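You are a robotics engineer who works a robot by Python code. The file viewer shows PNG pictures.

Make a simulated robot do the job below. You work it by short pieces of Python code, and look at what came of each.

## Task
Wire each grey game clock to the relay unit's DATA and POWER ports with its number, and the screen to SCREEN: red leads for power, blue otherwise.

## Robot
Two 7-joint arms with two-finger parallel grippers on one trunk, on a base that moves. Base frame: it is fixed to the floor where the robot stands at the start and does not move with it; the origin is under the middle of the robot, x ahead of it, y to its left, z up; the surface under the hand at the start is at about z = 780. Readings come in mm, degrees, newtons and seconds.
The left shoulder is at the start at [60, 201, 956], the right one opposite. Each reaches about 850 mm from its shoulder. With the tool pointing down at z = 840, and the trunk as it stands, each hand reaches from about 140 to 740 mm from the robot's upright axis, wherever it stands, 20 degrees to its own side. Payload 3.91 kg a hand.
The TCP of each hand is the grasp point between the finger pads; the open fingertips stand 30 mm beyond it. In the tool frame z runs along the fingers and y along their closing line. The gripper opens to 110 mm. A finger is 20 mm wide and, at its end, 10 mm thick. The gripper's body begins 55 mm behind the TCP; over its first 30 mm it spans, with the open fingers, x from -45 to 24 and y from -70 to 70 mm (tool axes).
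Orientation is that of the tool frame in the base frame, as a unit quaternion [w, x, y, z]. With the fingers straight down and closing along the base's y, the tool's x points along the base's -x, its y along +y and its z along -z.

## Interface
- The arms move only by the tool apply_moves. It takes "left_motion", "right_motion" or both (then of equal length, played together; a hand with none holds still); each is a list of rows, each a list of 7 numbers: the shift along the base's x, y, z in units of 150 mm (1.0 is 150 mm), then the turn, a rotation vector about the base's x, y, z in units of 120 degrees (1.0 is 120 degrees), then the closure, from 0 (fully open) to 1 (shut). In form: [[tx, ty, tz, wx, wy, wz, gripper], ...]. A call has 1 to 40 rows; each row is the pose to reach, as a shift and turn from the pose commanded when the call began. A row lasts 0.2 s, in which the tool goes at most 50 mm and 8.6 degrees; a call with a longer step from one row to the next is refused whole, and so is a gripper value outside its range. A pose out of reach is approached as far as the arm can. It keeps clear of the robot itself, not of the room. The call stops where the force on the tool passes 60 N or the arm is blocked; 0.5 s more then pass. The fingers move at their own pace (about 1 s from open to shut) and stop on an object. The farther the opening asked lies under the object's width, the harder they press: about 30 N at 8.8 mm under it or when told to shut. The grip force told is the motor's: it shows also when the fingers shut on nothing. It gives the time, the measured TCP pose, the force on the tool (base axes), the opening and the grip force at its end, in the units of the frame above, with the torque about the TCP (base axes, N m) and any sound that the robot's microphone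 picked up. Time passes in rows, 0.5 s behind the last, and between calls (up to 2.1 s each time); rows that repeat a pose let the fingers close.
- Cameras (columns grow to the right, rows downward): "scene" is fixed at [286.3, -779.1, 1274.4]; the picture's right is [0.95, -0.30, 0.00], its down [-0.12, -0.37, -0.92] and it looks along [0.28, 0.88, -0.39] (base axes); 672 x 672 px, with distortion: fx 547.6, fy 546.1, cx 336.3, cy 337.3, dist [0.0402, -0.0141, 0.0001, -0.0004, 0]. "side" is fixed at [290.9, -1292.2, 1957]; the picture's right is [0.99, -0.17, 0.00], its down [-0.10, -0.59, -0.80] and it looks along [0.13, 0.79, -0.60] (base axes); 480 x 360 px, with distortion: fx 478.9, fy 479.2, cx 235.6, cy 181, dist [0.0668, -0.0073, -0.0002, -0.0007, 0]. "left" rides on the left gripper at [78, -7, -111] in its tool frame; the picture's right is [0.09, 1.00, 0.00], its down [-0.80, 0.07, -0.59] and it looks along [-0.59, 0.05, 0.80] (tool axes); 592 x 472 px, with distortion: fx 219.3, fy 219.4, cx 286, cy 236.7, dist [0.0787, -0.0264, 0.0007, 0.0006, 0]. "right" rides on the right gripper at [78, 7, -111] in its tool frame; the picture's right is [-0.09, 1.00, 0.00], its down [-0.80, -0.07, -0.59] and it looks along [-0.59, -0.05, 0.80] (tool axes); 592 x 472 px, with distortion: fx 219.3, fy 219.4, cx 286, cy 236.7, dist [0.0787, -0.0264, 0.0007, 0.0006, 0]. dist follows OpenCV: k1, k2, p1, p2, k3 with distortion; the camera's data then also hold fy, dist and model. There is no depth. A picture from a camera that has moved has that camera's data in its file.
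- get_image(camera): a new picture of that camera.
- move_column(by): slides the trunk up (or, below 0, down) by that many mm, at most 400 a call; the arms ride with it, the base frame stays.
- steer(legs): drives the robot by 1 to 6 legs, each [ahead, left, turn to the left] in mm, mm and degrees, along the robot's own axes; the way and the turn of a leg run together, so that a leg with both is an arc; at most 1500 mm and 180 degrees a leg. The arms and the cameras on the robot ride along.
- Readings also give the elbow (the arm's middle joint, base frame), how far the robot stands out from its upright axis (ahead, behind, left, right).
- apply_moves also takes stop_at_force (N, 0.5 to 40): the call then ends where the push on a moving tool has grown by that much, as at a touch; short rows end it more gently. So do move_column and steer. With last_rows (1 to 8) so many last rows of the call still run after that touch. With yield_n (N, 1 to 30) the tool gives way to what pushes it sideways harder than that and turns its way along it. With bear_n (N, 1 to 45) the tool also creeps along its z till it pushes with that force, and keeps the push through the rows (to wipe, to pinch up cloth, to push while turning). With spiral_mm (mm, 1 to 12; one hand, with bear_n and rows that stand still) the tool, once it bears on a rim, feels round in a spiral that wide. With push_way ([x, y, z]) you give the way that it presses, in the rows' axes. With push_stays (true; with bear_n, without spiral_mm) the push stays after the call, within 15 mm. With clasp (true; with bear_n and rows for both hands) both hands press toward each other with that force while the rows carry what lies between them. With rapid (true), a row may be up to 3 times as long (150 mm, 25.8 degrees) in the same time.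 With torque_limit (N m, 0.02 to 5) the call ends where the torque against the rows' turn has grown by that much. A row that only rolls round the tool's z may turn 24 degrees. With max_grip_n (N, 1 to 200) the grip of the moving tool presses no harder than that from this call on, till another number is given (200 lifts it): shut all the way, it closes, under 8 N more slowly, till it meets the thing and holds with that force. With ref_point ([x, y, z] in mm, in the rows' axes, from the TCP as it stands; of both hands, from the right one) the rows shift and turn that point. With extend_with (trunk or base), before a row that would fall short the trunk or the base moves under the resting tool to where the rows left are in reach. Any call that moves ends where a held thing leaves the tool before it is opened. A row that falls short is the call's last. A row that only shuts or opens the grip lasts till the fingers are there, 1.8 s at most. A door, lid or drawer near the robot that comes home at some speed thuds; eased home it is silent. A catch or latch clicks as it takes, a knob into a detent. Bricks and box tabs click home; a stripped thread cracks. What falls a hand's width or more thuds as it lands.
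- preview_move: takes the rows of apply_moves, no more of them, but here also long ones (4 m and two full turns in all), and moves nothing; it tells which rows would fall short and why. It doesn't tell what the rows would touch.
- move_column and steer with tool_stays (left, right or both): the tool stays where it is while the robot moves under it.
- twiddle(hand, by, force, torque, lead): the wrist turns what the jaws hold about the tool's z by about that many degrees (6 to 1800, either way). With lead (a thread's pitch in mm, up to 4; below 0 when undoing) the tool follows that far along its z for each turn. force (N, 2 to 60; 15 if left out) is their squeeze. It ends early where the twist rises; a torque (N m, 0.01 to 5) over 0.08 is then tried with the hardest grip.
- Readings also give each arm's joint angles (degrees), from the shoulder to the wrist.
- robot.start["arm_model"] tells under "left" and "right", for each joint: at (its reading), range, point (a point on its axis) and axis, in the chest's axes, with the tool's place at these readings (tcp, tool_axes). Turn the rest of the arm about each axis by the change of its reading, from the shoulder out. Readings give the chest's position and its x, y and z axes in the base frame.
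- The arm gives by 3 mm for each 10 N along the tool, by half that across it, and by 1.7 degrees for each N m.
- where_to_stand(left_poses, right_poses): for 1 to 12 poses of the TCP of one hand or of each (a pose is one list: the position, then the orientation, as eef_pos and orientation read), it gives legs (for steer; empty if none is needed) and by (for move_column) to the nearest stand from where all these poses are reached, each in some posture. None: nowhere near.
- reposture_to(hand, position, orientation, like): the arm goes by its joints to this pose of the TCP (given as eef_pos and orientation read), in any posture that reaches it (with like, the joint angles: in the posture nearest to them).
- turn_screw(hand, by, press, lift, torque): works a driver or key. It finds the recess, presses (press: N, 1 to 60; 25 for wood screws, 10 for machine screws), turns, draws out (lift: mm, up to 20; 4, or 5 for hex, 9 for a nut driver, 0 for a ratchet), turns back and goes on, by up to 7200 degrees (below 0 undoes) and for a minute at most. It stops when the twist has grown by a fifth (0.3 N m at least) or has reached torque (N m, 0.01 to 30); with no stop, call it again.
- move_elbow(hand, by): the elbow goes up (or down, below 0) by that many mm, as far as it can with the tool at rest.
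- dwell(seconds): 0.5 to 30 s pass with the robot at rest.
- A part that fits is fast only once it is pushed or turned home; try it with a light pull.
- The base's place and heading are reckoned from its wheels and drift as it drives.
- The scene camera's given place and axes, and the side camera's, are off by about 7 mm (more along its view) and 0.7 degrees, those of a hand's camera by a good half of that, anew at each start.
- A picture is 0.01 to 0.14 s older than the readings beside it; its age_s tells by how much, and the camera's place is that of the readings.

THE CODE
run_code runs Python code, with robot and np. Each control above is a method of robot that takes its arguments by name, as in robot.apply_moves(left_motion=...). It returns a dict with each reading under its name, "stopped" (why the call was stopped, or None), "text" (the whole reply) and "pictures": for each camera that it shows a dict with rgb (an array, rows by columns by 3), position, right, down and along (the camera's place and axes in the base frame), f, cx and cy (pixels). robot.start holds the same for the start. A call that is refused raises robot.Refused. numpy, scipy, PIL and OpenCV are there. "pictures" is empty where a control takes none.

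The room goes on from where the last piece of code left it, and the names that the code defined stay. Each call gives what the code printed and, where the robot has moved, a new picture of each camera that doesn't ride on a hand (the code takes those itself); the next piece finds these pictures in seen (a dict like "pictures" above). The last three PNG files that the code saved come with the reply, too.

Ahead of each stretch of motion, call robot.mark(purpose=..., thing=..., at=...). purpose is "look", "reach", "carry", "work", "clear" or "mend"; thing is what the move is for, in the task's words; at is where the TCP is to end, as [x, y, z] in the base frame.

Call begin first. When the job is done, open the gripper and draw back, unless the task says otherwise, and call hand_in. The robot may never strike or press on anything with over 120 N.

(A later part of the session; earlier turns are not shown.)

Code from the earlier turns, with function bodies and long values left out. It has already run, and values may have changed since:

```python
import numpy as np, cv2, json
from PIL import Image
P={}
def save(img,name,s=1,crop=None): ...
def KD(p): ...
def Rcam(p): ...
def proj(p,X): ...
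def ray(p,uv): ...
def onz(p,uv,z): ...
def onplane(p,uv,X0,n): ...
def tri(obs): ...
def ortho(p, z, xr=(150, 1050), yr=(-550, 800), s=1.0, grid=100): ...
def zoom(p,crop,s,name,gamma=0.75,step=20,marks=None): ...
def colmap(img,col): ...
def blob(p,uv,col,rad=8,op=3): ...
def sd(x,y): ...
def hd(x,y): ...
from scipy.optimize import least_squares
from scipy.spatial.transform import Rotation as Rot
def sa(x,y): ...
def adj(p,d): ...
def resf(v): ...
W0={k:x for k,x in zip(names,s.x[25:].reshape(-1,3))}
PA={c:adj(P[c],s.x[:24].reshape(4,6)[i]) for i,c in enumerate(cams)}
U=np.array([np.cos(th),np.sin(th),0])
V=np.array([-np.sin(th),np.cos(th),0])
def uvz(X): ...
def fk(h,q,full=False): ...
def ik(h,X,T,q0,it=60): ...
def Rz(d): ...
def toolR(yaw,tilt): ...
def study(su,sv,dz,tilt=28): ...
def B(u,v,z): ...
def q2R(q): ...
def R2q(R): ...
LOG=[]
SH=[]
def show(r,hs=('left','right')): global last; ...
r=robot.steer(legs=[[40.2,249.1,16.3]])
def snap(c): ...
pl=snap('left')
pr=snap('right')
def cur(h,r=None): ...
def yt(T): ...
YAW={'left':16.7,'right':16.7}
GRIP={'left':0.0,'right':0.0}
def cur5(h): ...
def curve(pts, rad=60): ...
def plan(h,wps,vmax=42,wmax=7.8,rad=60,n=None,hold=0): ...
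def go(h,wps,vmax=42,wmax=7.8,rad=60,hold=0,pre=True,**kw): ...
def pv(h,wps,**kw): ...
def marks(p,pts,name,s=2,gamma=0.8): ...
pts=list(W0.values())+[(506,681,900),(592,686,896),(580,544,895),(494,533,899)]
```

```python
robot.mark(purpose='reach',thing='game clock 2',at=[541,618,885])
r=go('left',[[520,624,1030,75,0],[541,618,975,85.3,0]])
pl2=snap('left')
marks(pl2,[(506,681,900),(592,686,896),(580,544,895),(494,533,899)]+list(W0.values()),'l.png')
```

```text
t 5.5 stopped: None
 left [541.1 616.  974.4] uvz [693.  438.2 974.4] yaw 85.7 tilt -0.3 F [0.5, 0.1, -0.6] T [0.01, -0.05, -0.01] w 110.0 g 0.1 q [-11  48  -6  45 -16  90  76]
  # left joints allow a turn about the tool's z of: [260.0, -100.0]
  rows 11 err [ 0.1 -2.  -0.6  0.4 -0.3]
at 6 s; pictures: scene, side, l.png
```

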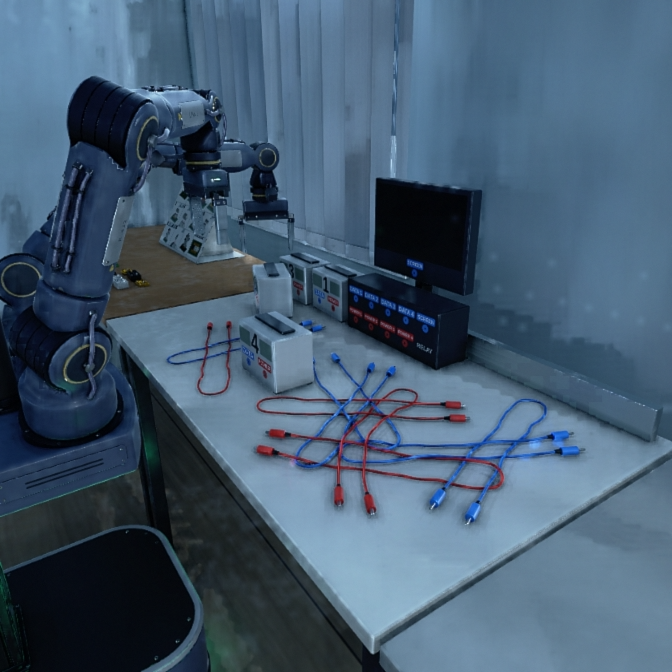

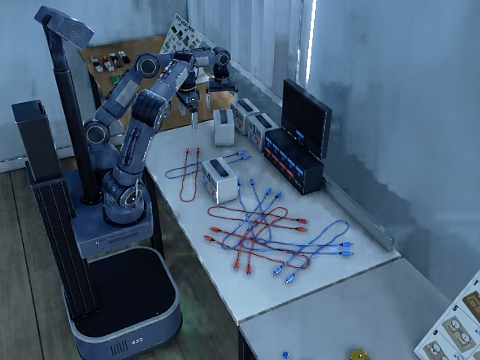

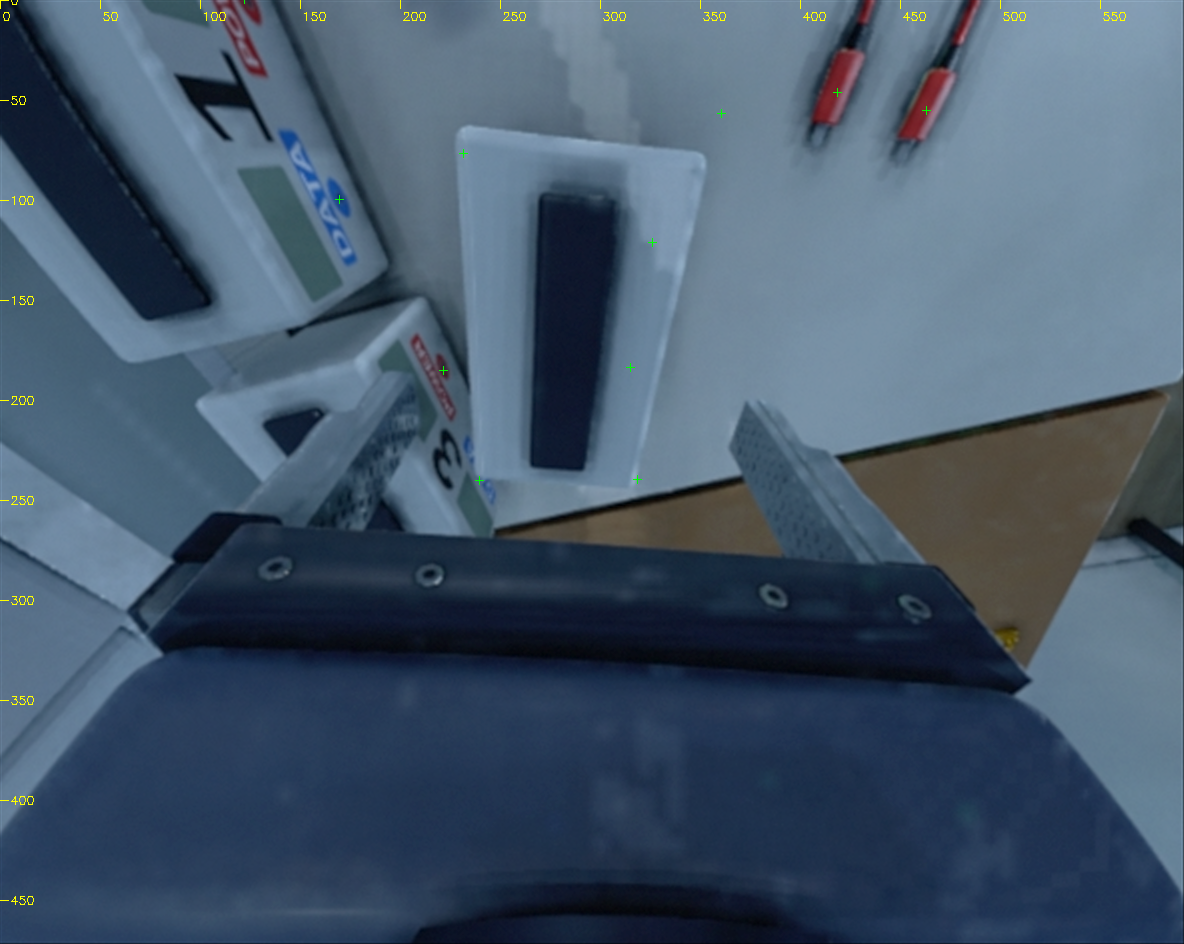

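```python
for z in (890,897,904):
    C=np.array([onz(pl2,(a/2,b/2),z) for a,b in [(456,125),(707,152),(638,487),(476,480)]])
    print(z,C[:,:2].round(1).tolist(),C.mean(0),[round(np.linalg.norm(C[i]-C[i-1]),1) for i in range(4)],np.degrees(np.arctan2(*((C[2]+C[3]-C[0]-C[1])[[1,0]]))))
def toolcam(h):
    # nominal camera in tool frame from a picture and the pose read at rest
    return
Xl,Tl=cur('left')
def intool(p,X,T):
    q=dict(p); q['position']=T.T@(p['position']-X)
    for k in('right','down','along'): q[k]=T.T@p[k]
    return q
ct=intool(pl2,Xl,Tl); print({k:ct[k] for k in('position','right','down','along')})
fp=[(x,y,z) for y in(-55,55) for x,z in[(10,30),(-10,30),(10,0),(-10,0)]]
zoom(pl2,(140,170,440,290),4,'a.png',marks=proj(ct,np.array(fp,float)))
```

```text
890 [[582.4, 536.5], [494.4, 543.1], [503.1, 694.4], [595.0, 690.3]] [543.71 616.07 890.  ] [np.float64(154.3), np.float64(88.2), np.float64(151.5), np.float64(91.9)] 86.00160660655887
897 [[581.0, 536.6], [496.1, 543.0], [504.5, 688.9], [593.1, 685.0]] [543.65 613.37 897.  ] [np.float64(148.9), np.float64(85.1), np.float64(146.2), np.float64(88.7)] 86.00160660655888
904 [[579.5, 536.7], [497.8, 542.9], [505.9, 683.4], [591.2, 679.7]] [543.59 610.68 904.  ] [np.float64(143.4), np.float64(82.0), np.float64(140.8), np.float64(85.4)] 86.00160660655887
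{'position': array([  76.36,   -6.61, -112.87]), 'right': array([0.08, 1.  , 0.  ]), 'down': array([-0.8 ,  0.07, -0.6 ]), 'along': array([-0.59,  0.05,  0.8 ])}
at 6 s; pictures: a.png
```

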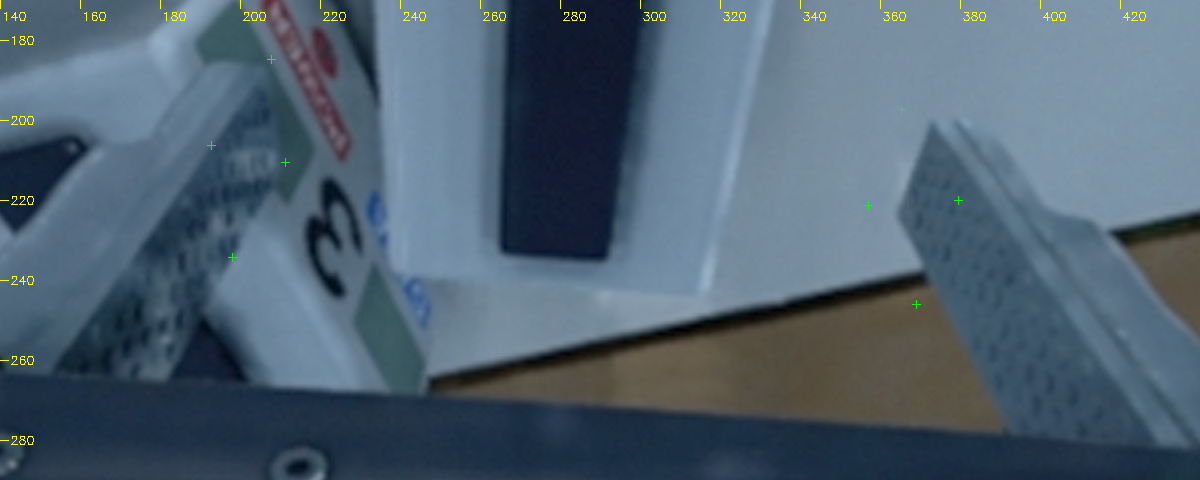

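```python
MOUNT={}
for h in('left','right'):
    X0_,T0_=cur(h,robot.start); m=intool(P[h],X0_,T0_); MOUNT[h]=(m['position'],Rcam(m)); print(h,m['position'],Rcam(m))
def handpose(p):
    t,Rm=MOUNT[p['cam']]; T=Rcam(p).T@Rm; return p['position']-T@t,T
X,T=handpose(pl2); print('settled',X,yt(T))
def settle(h,p=None):
    # take the rested pose from a picture's camera data (no motion)
    p=p or snap(h); X,T=handpose(p); last[h+'_eef_pos']=list(X); last[h+'_orientation']=R2q(T); return p
settle('left',pl2)
r=go('left',[[545,613,940,86,0],[545,613,886,86,0]],vmax=30)
pl3=settle('left'); print(cur5('left'))
r=robot.apply_moves(left_motion=[[0,0,0,0,0,0,1.0]]); GRIP['left']=1.0; show(r,('left',))
pl4=settle('left'); print(cur5('left')); C2grip=cur5('left')
```

```text
left [  77.6   -6.2 -111.3] [[ 0.09  1.    0.  ]
 [-0.8   0.07 -0.59]
 [-0.59  0.05  0.8 ]]
right [  78.31    7.24 -111.5 ] [[-0.09  1.   -0.  ]
 [-0.8  -0.07 -0.6 ]
 [-0.59 -0.05  0.8 ]]
settled [542.15 617.63 976.25] (np.float64(85.4124662475357), np.float64(-0.10702282181880644))
t 6.9 stopped: None
 left [542.8 613.3 885.9] uvz [693.9 435.1 885.9] yaw 86.0 tilt -0.2 F [0.4, 0.2, 0.0] T [-0.01, -0.01, 0.02] w 110.0 g 0.0 q [ -9  51  -6  55 -15  76  78]
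  # left joints allow a turn about the tool's z of: [270.0, -110.0]
  rows 5 err [-2.2  0.3 -0.1  0.  -0.2]
[545.91 612.59 885.82  86.    -0.14]
t 8.3 stopped: None
 left [543.5 612.4 885.1] uvz [694.3 434.  885.1] yaw 85.9 tilt -0.0 F [2.4, 0.2, -0.4] T [0.0, 0.02, -0.02] w 89.1 g 29.4 q [ -9  52  -7  55 -15  76  78]
  # left joints allow a turn about the tool's z of: [270.0, -110.0]
[545.94 612.7  886.68  85.92   0.12]
at 8 s; pictures: scene, side
```

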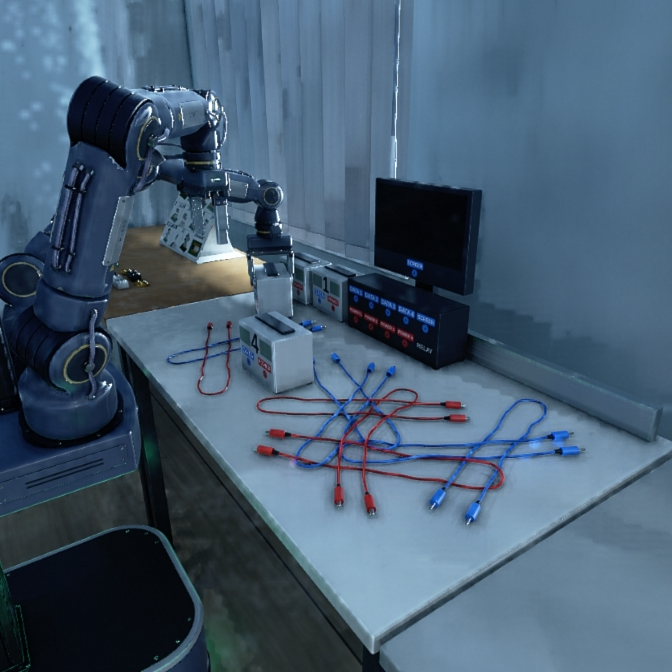

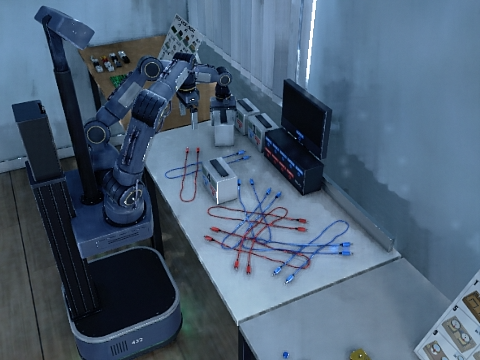

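```python
for h in('left','right'):
    MOUNT[h]=(np.array([78,-7 if h=='left' else 7,-111.]),MOUNT[h][1])
Xr,Tr=handpose(pr); print('right by picture',Xr,yt(Tr))
CMD={'left':np.array([544.3,612.9,885.7,85.9,0.]),'right':np.r_[(Xr+np.array([373.7,322.1,1079.3]))/2,16.7,0]}
RES=[]
def meas5(h,r=None,p=None):
    X,T=handpose(p) if p is not None else cur(h,r)
    y,t=yt(T); y=CMD[h][3]+((y-CMD[h][3]+180)%360-180); return np.r_[X,y,t]
def plan(h,wps,vmax=42,wmax=7.8,rad=60,n=None,hold=0,start=None):
    s=np.r_[CMD[h],GRIP[h]] if start is None else np.array(start,float); pts=[s]
    for w in wps:
        w=list(w); pts.append(np.array(w+[pts[-1][5]] if len(w)==5 else w,float))
    C=curve(pts,rad); d=np.diff(C,axis=0)
    cost=np.maximum(np.linalg.norm(d[:,:3],axis=1)/vmax,np.hypot(d[:,3],d[:,4])/wmax)+1e-9
    S=np.r_[0,np.cumsum(cost)]; tot=S[-1]
    m=max(int(np.ceil(tot+(1.4 if tot>1.5 else 0))),1) if n is None else n
    w=np.ones(m)
    if m>=4: w[0]=0.55; w[-1]=0.35; w[-2]=0.75
    elif m==3: w[0]=0.8; w[-1]=0.6
    ss=np.cumsum(w)/w.sum()*tot
    Q=np.array([np.interp(ss,S,C[:,j]) for j in range(6)]).T
    return torows(s,Q,hold),Q
def torows(s,Q,hold=0):
    X0,T0=np.array(s[:3]),toolR(s[3],s[4]); rows=[]; prev=np.zeros(3)
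    for q in Q:
        rv=Rot.from_matrix(toolR(q[3],q[4])@T0.T).as_rotvec(); a=np.linalg.norm(rv)
        if a>1e-6:
            alt=rv*(1-2*np.pi/a)
            if np.linalg.norm(alt-prev)<np.linalg.norm(rv-prev): rv=alt
        prev=rv
        rows.append([float(v) for v in np.r_[(q[:3]-X0)/150,np.degrees(rv)/120,np.clip(q[5],0,1)]])
    return rows+[rows[-1]]*hold
def show(r,hs=('left','right')):
    global last
    last=r; LOG.append({k:v for k,v in r.items() if k!='pictures'})
    for h in hs:
        m=meas5(h,r)
        print(f"t {r.get('time')} stop {r['stopped']} | {h} uvz {uvz(m[:3]).round(1)} yaw {m[3]:.1f} tilt {m[4]:.1f} dev {(m-CMD[h]).round(1)} F {r[h+'_wrist_force']} T {r[h+'_wrist_torque']} w {r[h+'_gripper_width']} g {r[h+'_gripper_force']} q {np.round(r[h+'_joint angles']).astype(int)}")
    known=('time','left_','right_','trunk','robot x','stands out','chest','left joints allow','right joints allow')
    for l in r['text'].split('\n'):
        if l.strip() and not l.startswith(known): print('  #',l)
def run(mot,**kw):
    # mot: {hand:(rows,Q)}
    r=robot.apply_moves(**{h+'_motion':m[0] for h,m in mot.items()},**kw)
    for h,(rows,Q) in mot.items():
        CMD[h]=np.array(Q[-1][:5]); GRIP[h]=float(np.clip(Q[-1][5],0,1))
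    show(r,tuple(mot))
    for h in mot:
        m=meas5(h,r); RES.append((h,CMD[h].copy(),m-CMD[h]))
        if r['stopped']: CMD[h]=m; print('  CMD reset for',h)
    return r
def go(h,wps,vmax=42,wmax=7.8,rad=60,hold=0,**kw):
    rows,Q=plan(h,wps,vmax,wmax,rad,hold=hold); assert len(rows)<=40,len(rows)
    return run({h:(rows,Q)},**kw)
def grip(h,g,**kw):
    return run({h:([[0,0,0,0,0,0,float(g)]],np.array([np.r_[CMD[h],g]]))},**kw)
def snap(c):
    r=robot.get_image(camera=c); p=r['pictures'][c]; p['cam']=c; p['id']=len(SH); SH.append(p)
    if c in CMD: p['cmd']=CMD[c].copy(); print(' pic',p['id'],c,'dev',(meas5(c,p=p)-CMD[c]).round(1))
    return p
pl4['cmd']=CMD['left'].copy(); pl3['cmd']=CMD['left'].copy()
park=B(440,528,886)
robot.mark(purpose='carry',thing='game clock 2',at=list(park))
c=CMD['left']
wps=[[c[0]-4,c[1],925,86,0],[park[0]+10,park[1],925,106.4,0],[park[0],park[1],896,106.4,0]]
pv('left',wps)
r=go('left',wps,vmax=36,rad=25,hold=3)
pl5=snap('left')
```

```text
right by picture [ 373.7   321.7  1080.54] (np.float64(16.611943130089376), np.float64(-0.19740987079380382))
9 every row is in reach
t 11.2 stop None | left uvz [439.9 527.8 896.4] yaw 106.6 tilt 0.1 dev [-0.  -0.2  0.4  0.2  0.1] F [0.2, 0.1, -6.2] T [-0.02, -0.03, 0.0] w 89.1 g 29.8 q [ -8   8 -15 115 -22  57  96]
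 pic 5 left dev [1.2 0.3 2.9 0.1 0.2]
at 11 s; pictures: scene, side
```

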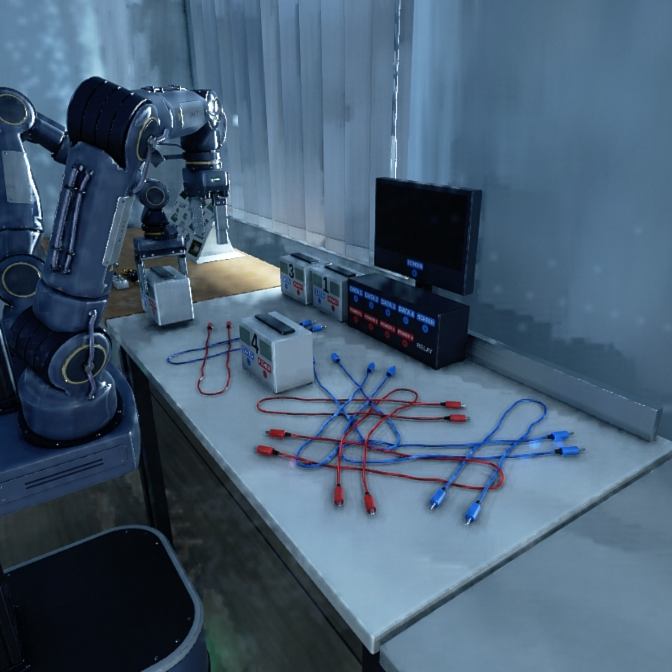

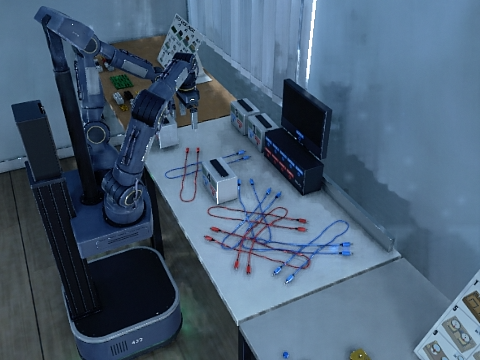

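```python
r=go('left',[[park[0],park[1],884.8,106.4,0]],vmax=6,hold=2)
robot.mark(purpose='clear',thing='game clock 2',at=[park[0],park[1],960])
r=grip('left',0.0)
pl6=snap('left')
from skimage import measure
```

```text
t 12.5 stop None | left uvz [439.9 526.5 885.8] yaw 106.4 tilt -0.0 dev [ 0.3 -1.4  1.   0.  -0. ] F [0.0, -0.1, -5.5] T [-0.07, 0.06, -0.04] w 89.1 g 30.1 q [ -8   9 -15 116 -22  55  95]
t 13.5 stop None | left uvz [440.2 526.2 885.8] yaw 106.4 tilt -0.0 dev [ 0.7 -1.6  1.   0.  -0. ] F [-0.3, 0.0, -0.3] T [0.0, 0.0, 0.03] w 109.8 g 0.0 q [ -8   9 -15 116 -22  55  95]
 pic 6 left dev [ 0.7  1.4  2.4 -0.   0.1]
Traceback (most recent call last):
  File "code15", line 6, in <module>
    from skimage import measure
ModuleNotFoundError: No module named 'skimage'
at 14 s; pictures: scene, side
```

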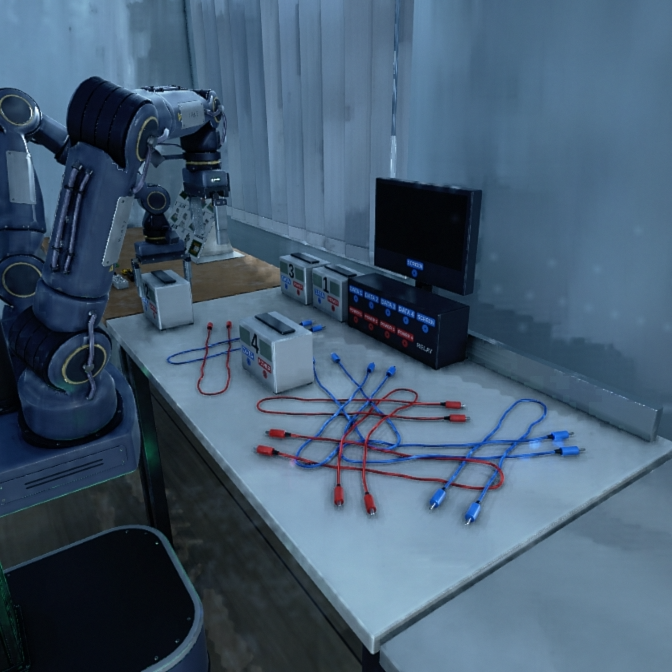

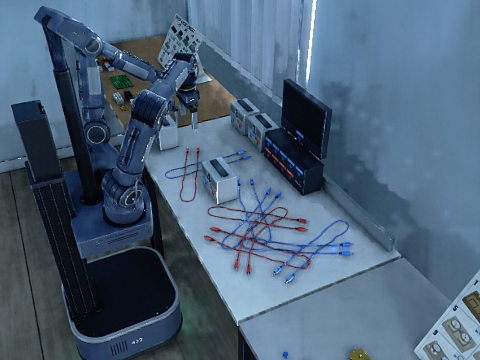

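```python
def chroma(img,col):
    f=img.astype(np.float32); R,G,B_=f[...,0],f[...,1],f[...,2]
    return (R-0.5*(G+B_))/(R+G+B_+40)*3 if col=='r' else (B_-R)/(R+G+B_+40)*3
def dirv(yaw,pitch=0):
    y,p_=np.radians(yaw),np.radians(pitch); return np.array([np.cos(y)*np.cos(p_),np.sin(y)*np.cos(p_),np.sin(p_)])
def cyl(c,d,r,a,b,n=24):
    e1=np.cross(d,[0,0,1.]); e1/=np.linalg.norm(e1); e2=np.cross(d,e1); t=np.linspace(0,2*np.pi,n,endpoint=False)
    ring=r*(np.outer(np.cos(t),e1)+np.outer(np.sin(t),e2)); return np.vstack([c+d*a+ring,c+d*b+ring])
def hull(uv):
    i=cv2.convexHull(uv.astype(np.float32),returnPoints=False).ravel(); return uv[i]
def sdist(poly,pts):
    a=poly; b=np.roll(poly,-1,0); e=b-a; w=pts[:,None]-a[None]
    t=np.clip((w*e).sum(-1)/((e*e).sum(-1)+1e-12),0,1); d=np.linalg.norm(w-t[...,None]*e,axis=-1).min(1)
    cr=e[None,:,0]*w[...,1]-e[None,:,1]*w[...,0]; ins=(cr>=0).all(1)|(cr<=0).all(1)
    return np.where(ins,-d,d)
PL={'L':30.,'r':8.}
def plugcontour(p,c,col,S=4):
    uv=proj(p,c); sc=p['f']/((c-p['position'])@p['along']); rad=int(sc*34)+4
    H,W=p['rgb'].shape[:2]; x0,y0=max(int(uv[0])-rad,0),max(int(uv[1])-rad,0)
    m=chroma(p['rgb'],col)[y0:int(uv[1])+rad+1,x0:int(uv[0])+rad+1]
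    m=cv2.resize(m,None,fx=S,fy=S,interpolation=cv2.INTER_CUBIC)
    hi=np.percentile(m,96); lo=np.percentile(m,40); b=(m>lo+0.45*(hi-lo)).astype(np.uint8)
    k=int(sc*8.5*S)|1; b=cv2.morphologyEx(b,cv2.MORPH_CLOSE,np.ones((5,5),np.uint8)); o=cv2.morphologyEx(b,cv2.MORPH_OPEN,cv2.getStructuringElement(cv2.MORPH_ELLIPSE,(k,k)))
    n,lab,st,ce=cv2.connectedComponentsWithStats(o); ce=(ce[1:]+0.5)/S-0.5+[x0,y0]; i=np.argmin(np.linalg.norm(ce-uv,axis=1))
    k2=int(sc*3*S)|1; o=cv2.dilate((lab==i+1).astype(np.uint8),np.ones((k2,k2),np.uint8))&b
    cs=max(cv2.findContours(o,cv2.RETR_EXTERNAL,cv2.CHAIN_APPROX_NONE)[0],key=len)[::2,0]
    return (cs+0.5)/S-0.5+[x0,y0],ce[i]
def fitplug(p,c,yaw,col,free=False,draw=None):
    c=np.array(c,float); pts,ce=plugcontour(p,c,col); c0=onz(p,ce,c[2])
    def f(v):
        r,L=(v[3],v[4]) if free else (PL['r'],PL['L'])
        return sdist(hull(proj(p,cyl(np.r_[v[:2],c[2]],dirv(v[2]),r,-L/2,L/2))),pts)-(0 if free else v[3])
    best=None
    for dy in(0,-25,25):
        s=least_squares(f,[c0[0],c0[1],yaw+dy]+([8,30] if free else [0]),loss='soft_l1',f_scale=0.4,diff_step=1e-4)
        if best is None or s.cost<best.cost: best=s
    v=best.x; X=np.r_[v[:2],c[2]]
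    if draw:
        uv=proj(p,X); sc=p['f']/((X-p['position'])@p['along']); rad=int(sc*60)+4; z=420/(2*rad); x0,y0=int(uv[0])-rad,int(uv[1])-rad
        im=zoom(p,(x0,y0,x0+2*rad,y0+2*rad),z,None,step=0)
        r,L=(v[3],v[4]) if free else (PL['r'],PL['L'])
        for a in [cyl(X,dirv(v[2]),r,-L/2,L/2),cyl(X,dirv(v[2]),2.5,L/2,L/2+12)]:
            cv2.polylines(im,[((hull(proj(p,a))-[x0,y0])*z*16).astype(np.int32)],True,(0,255,0),1,cv2.LINE_AA,4)
        draw.append(cv2.resize(im,(420,420)))
    return X,v[2],v[3:],float(np.sqrt(np.mean(best.fun**2)))
def sheet(ims,name):
    ims=[i for i in ims if i is not None]; Image.fromarray(np.hstack(ims)).save(name)
D=[None]
for p in (pl,pl2,pl6):
  for k in('RD1','RD2'):
    try: print(p['id'],k,fitplug(p,np.r_[W0[k][:2]+[0,5],791],85,'r',True,D if k=='RD1' else None))
    except Exception as e: print(p['id'],k,'fail',e)
for k in('RA1','RA2','RB1','RB2','RC1','RC2','BA1','BA2','BB1','BB2'):
    y={'RA':-17,'RB':150,'RC':-100,'BA':-5,'BB':-135}[k[:2]]
    print(k,fitplug(PA['scene'],W0[k],y,k[0].lower(),True))
sheet(D,'a.png')
```

```text
0 RD1 (array([409.95, 524.55, 791.  ]), np.float64(83.00322678247737), array([ 5.92, 25.73]), 0.24781922103828322)
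0 RD2 (array([362.94, 531.56, 791.  ]), np.float64(81.20247312531797), array([ 5.5 , 25.24]), 0.2543232984904468)
2 RD1 (array([413.26, 520.13, 791.  ]), np.float64(82.44565050906157), array([ 5.33, 25.73]), 0.46652012655264996)
2 RD2 (array([366.49, 526.64, 791.  ]), np.float64(81.40097208690986), array([ 4.57, 26.1 ]), 0.3409690269852835)
6 RD1 (array([467.86, 882.08, 791.  ]), np.float64(81.2510522082078), array([ 22.98, 178.22]), 9.136090641232215)
6 RD2 (array([388.86, 562.37, 791.  ]), np.float64(44.785442861821785), array([ 4.76, 19.49]), 2.499970439267746)
RA1 (array([743.13, -18.85, 793.23]), np.float64(-24.821874545412726), array([ 6.05, 25.99]), 0.19287046341677652)
RA2 (array([728.04, -62.54, 793.26]), np.float64(-20.762149268854525), array([ 6.  , 24.98]), 0.18332755297075798)
RB1 (array([422.42, -13.47, 793.21]), np.float64(151.11751321994544), array([ 5.89, 23.73]), 0.2577999135681056)
RB2 (array([394.52, -55.49, 793.17]), np.float64(142.43963982698506), array([ -6.14, -23.7 ]), 0.1823968008831918)
RC1 (array([ 470.9 , -193.81,  793.48]), np.float64(-107.63403885946148), array([ 6.  , 24.61]), 0.48637876346634895)
RC2 (array([ 505.23, -221.32,  793.22]), np.float64(-101.72092601519692), array([ 6.1 , 22.76]), 0.5299698018274477)
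BA1 (array([ 854.8 , -165.66,  793.16]), np.float64(14.304881956435251), array([ 9.88, 19.81]), 1.0791942570121897)
BA2 (array([ 843.01, -202.56,  793.19]), np.float64(-15.109808245750695), array([ 6.67, 25.23]), 0.3847033974362962)
BB1 (array([ 599.01, -240.59,  793.07]), np.float64(-138.9791888584292), array([ 6.95, 22.71]), 0.8040399736988998)
BB2 (array([ 628.91, -279.01,  793.24]), np.float64(-140.53224883966269), array([ 5.34, 29.45]), 0.7615833496453149)
at 14 s; pictures: a.png
```

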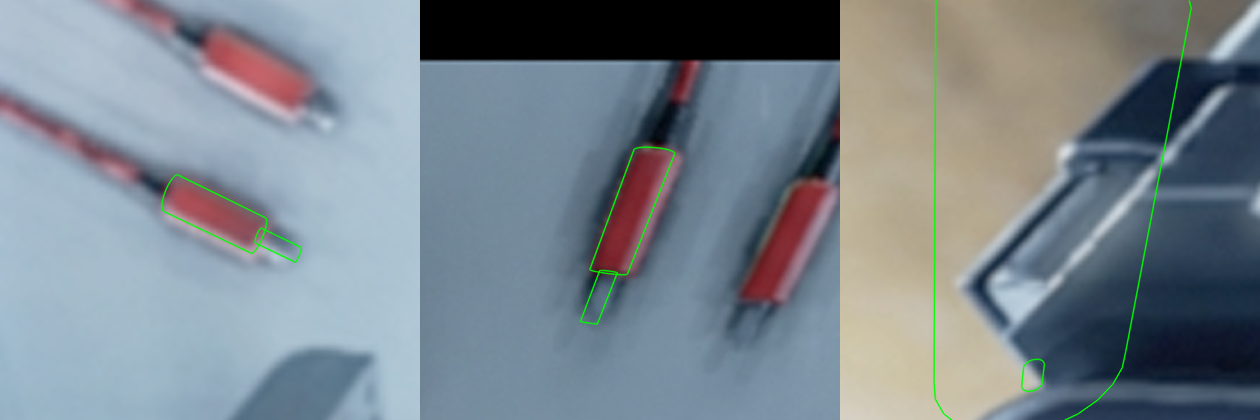

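```python
PL.update(L=26.,r=6.3)
def st(p,crop,s=10):
    x0,y0,x1,y1=crop; im=zoom(p,crop,s,None,gamma=1,step=0).astype(float)
    lo,hi=np.percentile(im,1),np.percentile(im,99.5); im=np.clip((im-lo)/(hi-lo)*255,0,255).astype(np.uint8)
    for u in range(int(np.ceil(x0/10))*10,x1,10):
        c=int((u-x0)*s); cv2.line(im,(c,0),(c,8),(255,255,0),1); cv2.putText(im,str(u),(c+2,20),0,0.4,(255,255,0),1)
    for v in range(int(np.ceil(y0/10))*10,y1,10):
        r=int((v-y0)*s); cv2.line(im,(0,r),(8,r),(255,255,0),1); cv2.putText(im,str(v),(10,r+4),0,0.4,(255,255,0),1)
    return im
Image.fromarray(np.vstack([np.hstack([st(P['left'],(170,175,230,245)),st(pl,(350,185,410,255))]),np.hstack([st(P['right'],(170,185,230,255)),st(pr,(350,170,410,240))])])).save('a.png')
```

```text
at 14 s; pictures: a.png
```

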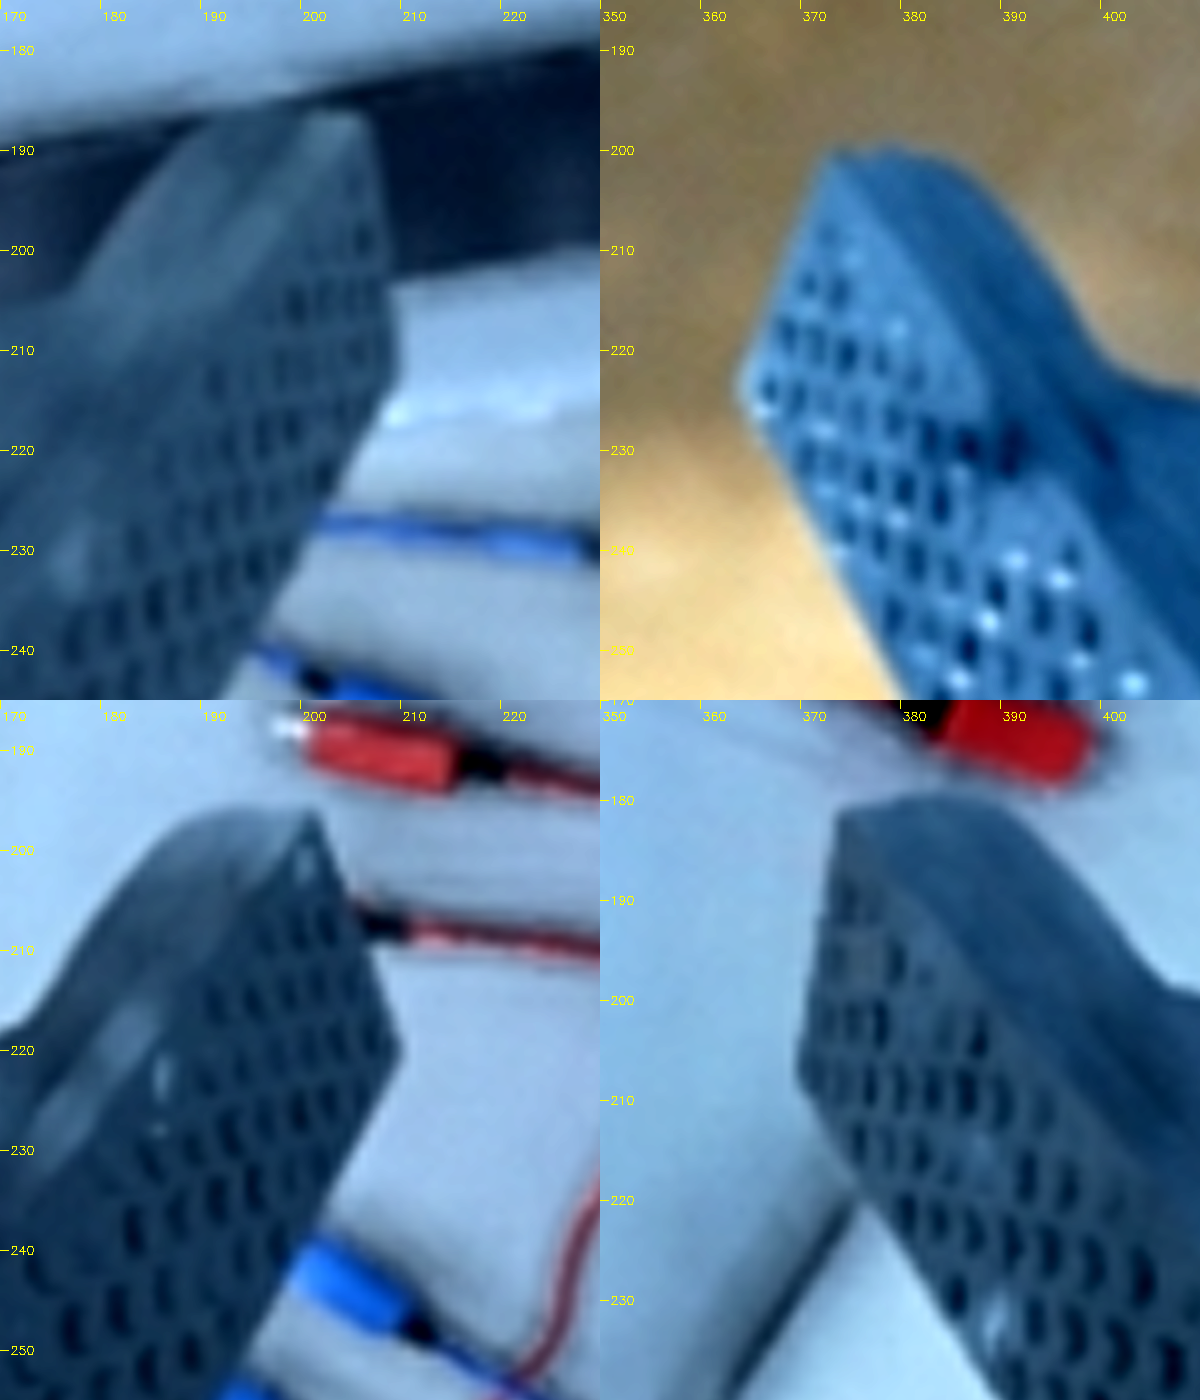

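```python
FC={'left':[(206.6,186.3),(210.2,212.5),(373.0,199.8),(363.4,224.2)],'right':[(201.3,195.6),(210.2,220.2),(373.7,181.0),(369.6,207.8)]}
def camt(h,d=np.zeros(6)):
    t,Rm=MOUNT[h]; q={k:P[h][k] for k in('f','fy','cx','cy','dist')}
    R=Rm@Rot.from_rotvec(np.radians(d[3:])).as_matrix().T
    q.update(position=t+d[:3],right=R[0],down=R[1],along=R[2]); return q
def fpts(zt=30,w=110,hw=10): return np.array([(hw,-w/2,zt),(-hw,-w/2,zt),(hw,w/2,zt),(-hw,w/2,zt)],float)
for h in FC:
    print(h,proj(camt(h),fpts()).round(1).tolist())
    f=lambda d: np.r_[((proj(camt(h,d),fpts())-FC[h])/0.3).ravel(),d[:3]/5,d[3:]/0.3]
    s=least_squares(f,np.zeros(6)); print(s.x,(s.fun[:8]*0.3).round(1),'cam axes',MOUNT[h][1]@s.x[:3])
```

```text
left [[206.9, 188.8], [210.5, 214.2], [364.7, 201.8], [356.6, 225.4]]
[-4.53 -2.12  6.25 -0.03 -0.16  0.03] [-0.  -0.3  0.1  0.3 -0.3 -0.2  0.2  0.3] cam axes [-2.52 -0.23  7.59]
right [[206.8, 201.0], [214.9, 224.6], [364.7, 188.2], [361.1, 213.6]]
[-8.34 -1.73  9.34 -0.02 -0.29  0.11] [-0.1 -0.7  0.4  0.7  0.2 -0.7 -0.5  0.8] cam axes [-1.01  1.23 12.54]
at 14 s; pictures: none, as the robot has not moved
```

```python
TILT=28.
def tp(c,yaw,tilt=TILT,g=None):
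    X=np.array(c,float)-30*toolR(yaw,tilt)[:,2]; return list(X)+[yaw,tilt]+([] if g is None else [g])
def tipof(c5): return np.array(c5[:3])+30*toolR(c5[3],c5[4])[:,2]
def wid(w): return 1-w/110
def both(wl,wr,show_only=False,**kw):
    pk={k:kw.pop(k) for k in('vmax','wmax','rad') if k in kw}
    n=max(len(plan('left',wl,**pk)[0]),len(plan('right',wr,**pk)[0]))
    m={'left':plan('left',wl,n=n,**pk),'right':plan('right',wr,n=n,**pk)}
    if show_only: print(n,robot.preview_move(left_motion=m['left'][0],right_motion=m['right'][0])['text'][:900]); return
    return run(m,**kw)
c=CMD['left']; g0=np.array([365,529,790.]); yw=81.3
pre=g0+[0,0,50]-dirv(yw)*12
wl=[[c[0],c[1],975,106.4,0,0],tp(g0+[-15,-10,150],88,18,wid(45)),tp(pre,yw,TILT,wid(38))]
wr=[list(B(450,-10,1060))+[16.7,10]]
both(wl,wr,True,rad=40)
```

```text
9 every row is in reach
at 14 s; pictures: scene, side
```

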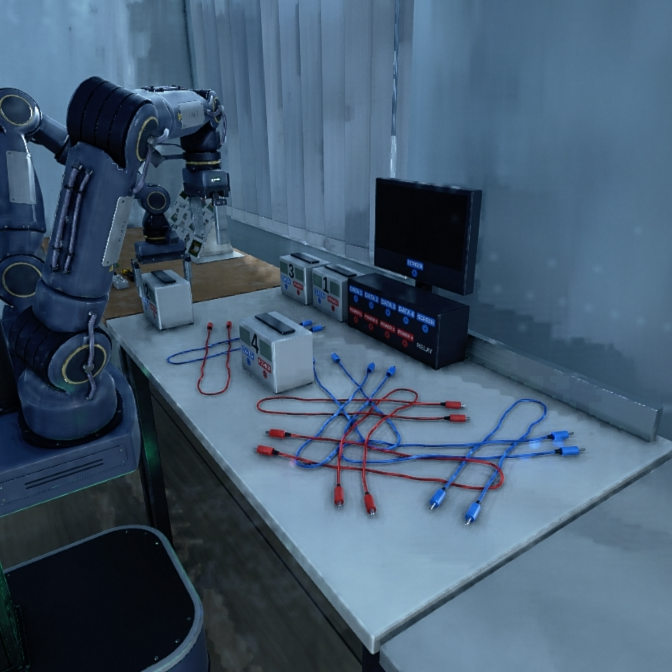

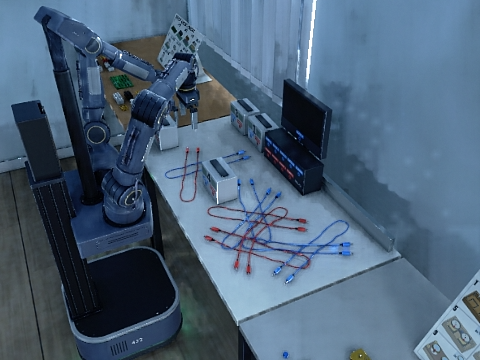

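```python
ZT=783.5
# boxes in table axes: centre u,v, half depth, half width, z0,z1, yaw relative to the table
BOX={'c1':[838,320,45,74,780,906,0],'c3':[829,485,45,74,780,906,0],'c4':[510,72,45,74,780,906,0],'c2':[440,528,45,74,780,906,0],
     'rel':[830,62,43,162,780,914,0],'scr':[866,50,16,152,900,1146,0],'wall':[950,50,65,900,780,1500,0]}
def grid(xs,ys,zs): return np.array(np.meshgrid(xs,ys,zs)).reshape(3,-1).T
def handpts(w):
    L=np.linspace
    f=[grid(L(-10,10,3),s*np.array([w/2,w/2+10]),L(5,30,4)) for s in(-1,1)]+[grid(L(-10,10,3),s*np.array([w/2,w/2+17]),L(-55,5,6)) for s in(-1,1)]
    t=L(0,2*np.pi,12,endpoint=False)
    wr=np.vstack([np.c_[r*np.cos(t),r*np.sin(t),np.full(12,z)] for z,r in[(-120,45),(-150,45),(-180,50),(-205,55),(-240,45)]])
    return {'finger':np.vstack(f),'body':np.vstack([grid(L(-26,24,4),L(-70,70,9),[-55,-70,-85]),grid([-45],L(-70,70,9),[-55,-85,-115])]),'wrist':wr,'cam':grid(L(55,105,4),L(-27,27,3),L(-145,-95,4))}
def clear(Q,skip=(),thr=25,start=None):
    Q=np.array(Q); Q=Q if start is None else np.vstack([start,Q]); Qi=np.vstack([np.linspace(a,b,4)[1:] for a,b in zip(Q[:-1],Q[1:])]) if len(Q)>1 else Q; out={}
    for i,q in enumerate(Qi):
        T=toolR(q[3],q[4])
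        for part,pt in handpts(110*(1-q[5])).items():
            X=pt@T.T+q[:3]; Xu=np.c_[X@U,X@V,X[:,2]]
            ds={'table':X[:,2].min()-ZT}
            for k,b in BOX.items():
                if k in skip: continue
                Y=(Xu-[b[0],b[1],(b[4]+b[5])/2])@Rz(b[6]); e=np.abs(Y)-[b[2],b[3],(b[5]-b[4])/2]
                ds[k]=(np.linalg.norm(np.maximum(e,0),axis=1)+np.minimum(e.max(1),0)).min()
            for k,d in ds.items():
                if d<thr and d<out.get((part,k),(1e9,))[0]: out[(part,k)]=(round(float(d),1),i//3)
    print(' clear:',out); return out
def chk(h,wps,skip=(),**kw):
    rows,Q=plan(h,wps,**kw); print(h,len(rows),'rows',end=''); return clear(Q,skip,start=np.r_[CMD[h],GRIP[h]])
o=chk('left',wl,rad=40); chk('right',wr)
if all(v[0]>5 for v in o.values()):
    robot.mark(purpose='reach',thing='red lead, plug for clock 3',at=tp(g0,yw)[:3])
    r=both(wl,wr,rad=40,vmax=36)
    p7=snap('left'); p8=snap('right'); save(p7['rgb'],'l.png',2); save(p8['rgb'],'r.png',2)
```

```text
left 9 rows clear: {('finger', 'c2'): (9.6, 1)}
right 7 rows clear: {}
t 16.5 stop None | left uvz [489.5 381.6 864.9] yaw 81.6 tilt 28.2 dev [ 0.7  1.1 -1.6  0.3  0.2] F [0.1, 0.2, -0.7] T [0.0, 0.0, 0.01] w 37.6 g 0.0 q [-32  31  -4 113 -52  61 128]
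t 16.5 stop None | right uvz [ 449.8   -9.8 1060.2] yaw 16.8 tilt 10.0 dev [-0.2  0.1  0.2  0.1 -0. ] F [-1.4, 1.0, 0.6] T [-0.01, 0.03, 0.0] w 110.0 g 0.0 q [  2  -5  13 100 -21  79  12]
 pic 7 left dev [0.1 1.7 0.2 0.3 0.1]
 pic 8 right dev [-0.4 -0.5  1.4 -0.  -0.3]
at 17 s; pictures: scene, side, l.png, r.png
```

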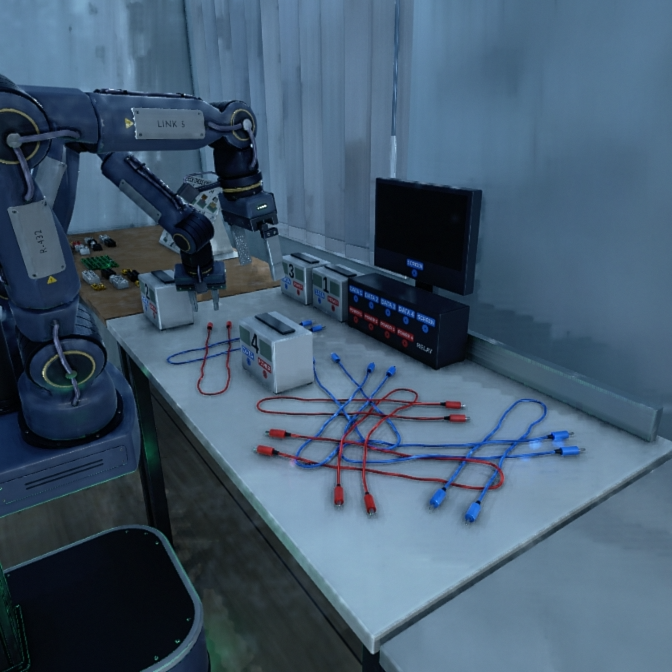

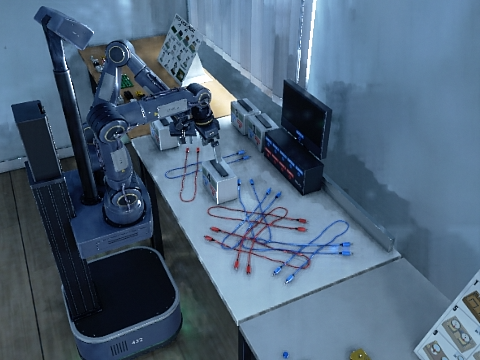

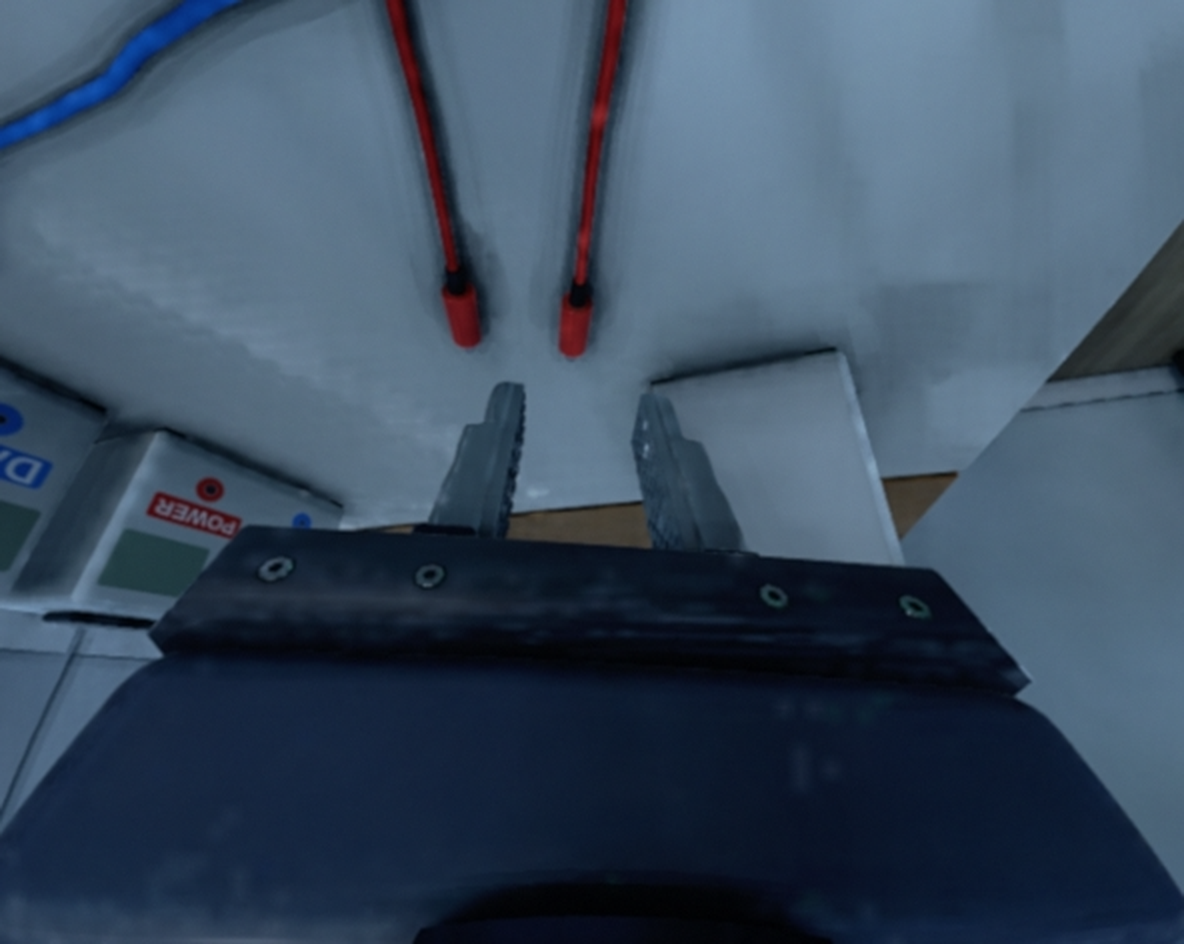

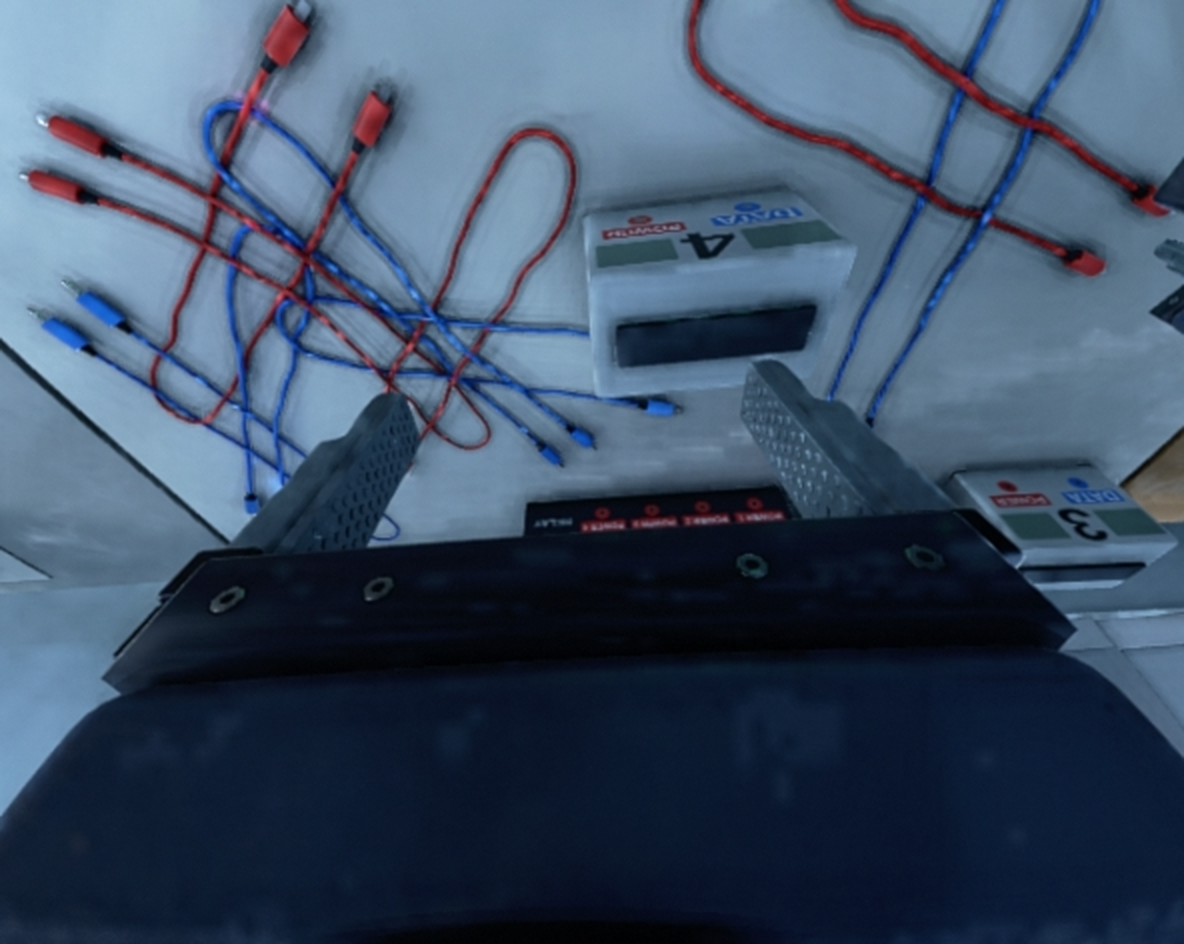

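```python
def portpix(p,X,col,nrm_yaw=16.4,rr=7.0,S=6):
    uv=proj(p,np.array(X)); H,W=p['rgb'].shape[:2]
    if not(3<uv[0]<W-3 and 3<uv[1]<H-3): return None
    sc=p['f']/((X-p['position'])@p['along']); rad=int(sc*20)+7
    x0,y0=max(int(uv[0])-rad,0),max(int(uv[1])-rad,0)
    m=chroma(p['rgb'],col)[y0:int(uv[1])+rad+1,x0:int(uv[0])+rad+1]
    m=cv2.resize(m,None,fx=S,fy=S,interpolation=cv2.INTER_CUBIC)
    hi=np.percentile(m,97); lo=np.percentile(m,30); b=(m>lo+0.5*(hi-lo)).astype(np.uint8)
    e1=dirv(nrm_yaw+90); t=np.linspace(0,2*np.pi,24,endpoint=False)
    ring=proj(p,X+rr*(np.outer(np.cos(t),e1)+np.outer(np.sin(t),[0,0,1]))); A=cv2.contourArea(ring.astype(np.float32))
    best=None
    for c in cv2.findContours(b,cv2.RETR_EXTERNAL,cv2.CHAIN_APPROX_NONE)[0]:
        c=cv2.convexHull(c); M=cv2.moments(c); a=M['m00']/S/S
        if not(0.4*A<a<2.2*A+6): continue
        ce=(np.array([M['m10'],M['m01']])/M['m00']+0.5)/S-0.5+[x0,y0]; d=np.linalg.norm(ce-uv)
        if best is None or d<best[0]: best=(d,ce,a/A)
    return None if best is None or best[0]>sc*12+3 else best[1]
W1={k:v+[-1,5,-2] for k,v in W0.items()}; W1['c3D']=W1['c3P']+V*72
PY={'RA':-22,'RB':147,'RC':-104,'RD':82,'BA':-10,'BB':-138,'BC':55,'BD':90,'BE':14}
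DM={'left':np.array([-4.53,-2.12,6.25,-0.03,-0.16,0.03]),'right':np.array([-6,-1,6,0,-0.2,0.1])}
def cal(p,d=None,e=None,use=0.0):
    h=p['cam']; X,T=handpose(p)
    if 'cmd' in p and use>0:
        X=X*(1-use)+use*p['cmd'][:3]; T=Rot.from_rotvec(use*Rot.from_matrix(toolR(*p['cmd'][3:5])@T.T).as_rotvec()).as_matrix()@T
    if e is not None: X=X+e[:3]; T=Rot.from_rotvec(np.radians(e[3:])).as_matrix()@T
    c=camt(h,DM[h] if d is None else d); q=dict(p); q['position']=X+T@c['position']
    for k in('right','down','along'): q[k]=T@c[k]
    return q
want={0:['RD1','RD2','BE2','BD1','c2D','P2','P3','P4','D2','D3'],1:['RD1','RD2','BE1','BE2','BD1','RB1','RB2','RA1','RA2','BA1','BA2','c4P'],2:['RD1','RD2','c1D','c3P'],7:['RD1','RD2','c3P','c3D'],8:['RD1','RB1','RB2','RC1','RC2','BB1','BB2','BC1','BC2','BD1','P1','P2','P3','P4','c3P','c3D','c4P']}
OB=[]; ims=[]
def colof(k): return 'r' if (k[0] in'RP' or k[-1]=='P') else 'b'
for i,ks in want.items():
    q=cal(SH[i])
    for k in ks:
        try:
            if k[:2] in PY: X,y,_,e=fitplug(q,W1[k],PY[k[:2]],colof(k)); uv=proj(q,X)
            else: uv=portpix(q,W1[k],colof(k),-4 if k=='c2D' else 16.4)
        except Exception as e: uv=None
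        if uv is None: print('miss',i,k); continue
        OB.append((i,k,uv)); im=zoom(q,(uv[0]-14,uv[1]-14,int(uv[0]-14)+28,int(uv[1]-14)+28),4,None,step=0,marks=[uv]); im=cv2.resize(im,(112,112)); cv2.putText(im,f'{i} {k}',(2,12),0,0.45,(255,255,0),1); ims.append(im)
def tile(ims,name,n=10):
    ims=list(ims)+[np.zeros_like(ims[0])]*((-len(ims))%n); Image.fromarray(np.vstack([np.hstack(ims[i:i+n]) for i in range(0,len(ims),n)])).save(name)
tile(ims,'a.png')
Image.fromarray(st(p7,(235,135,345,235),8)).save('b.png')
```

```text
miss 0 c2D
miss 0 P2
miss 0 P3
miss 0 P4
miss 0 D2
miss 0 D3
miss 1 c4P
miss 2 c3P
miss 7 c3D
miss 8 P1
miss 8 P2
miss 8 P3
miss 8 P4
miss 8 c3P
miss 8 c3D
miss 8 c4P
at 17 s; pictures: a.png, b.png
```

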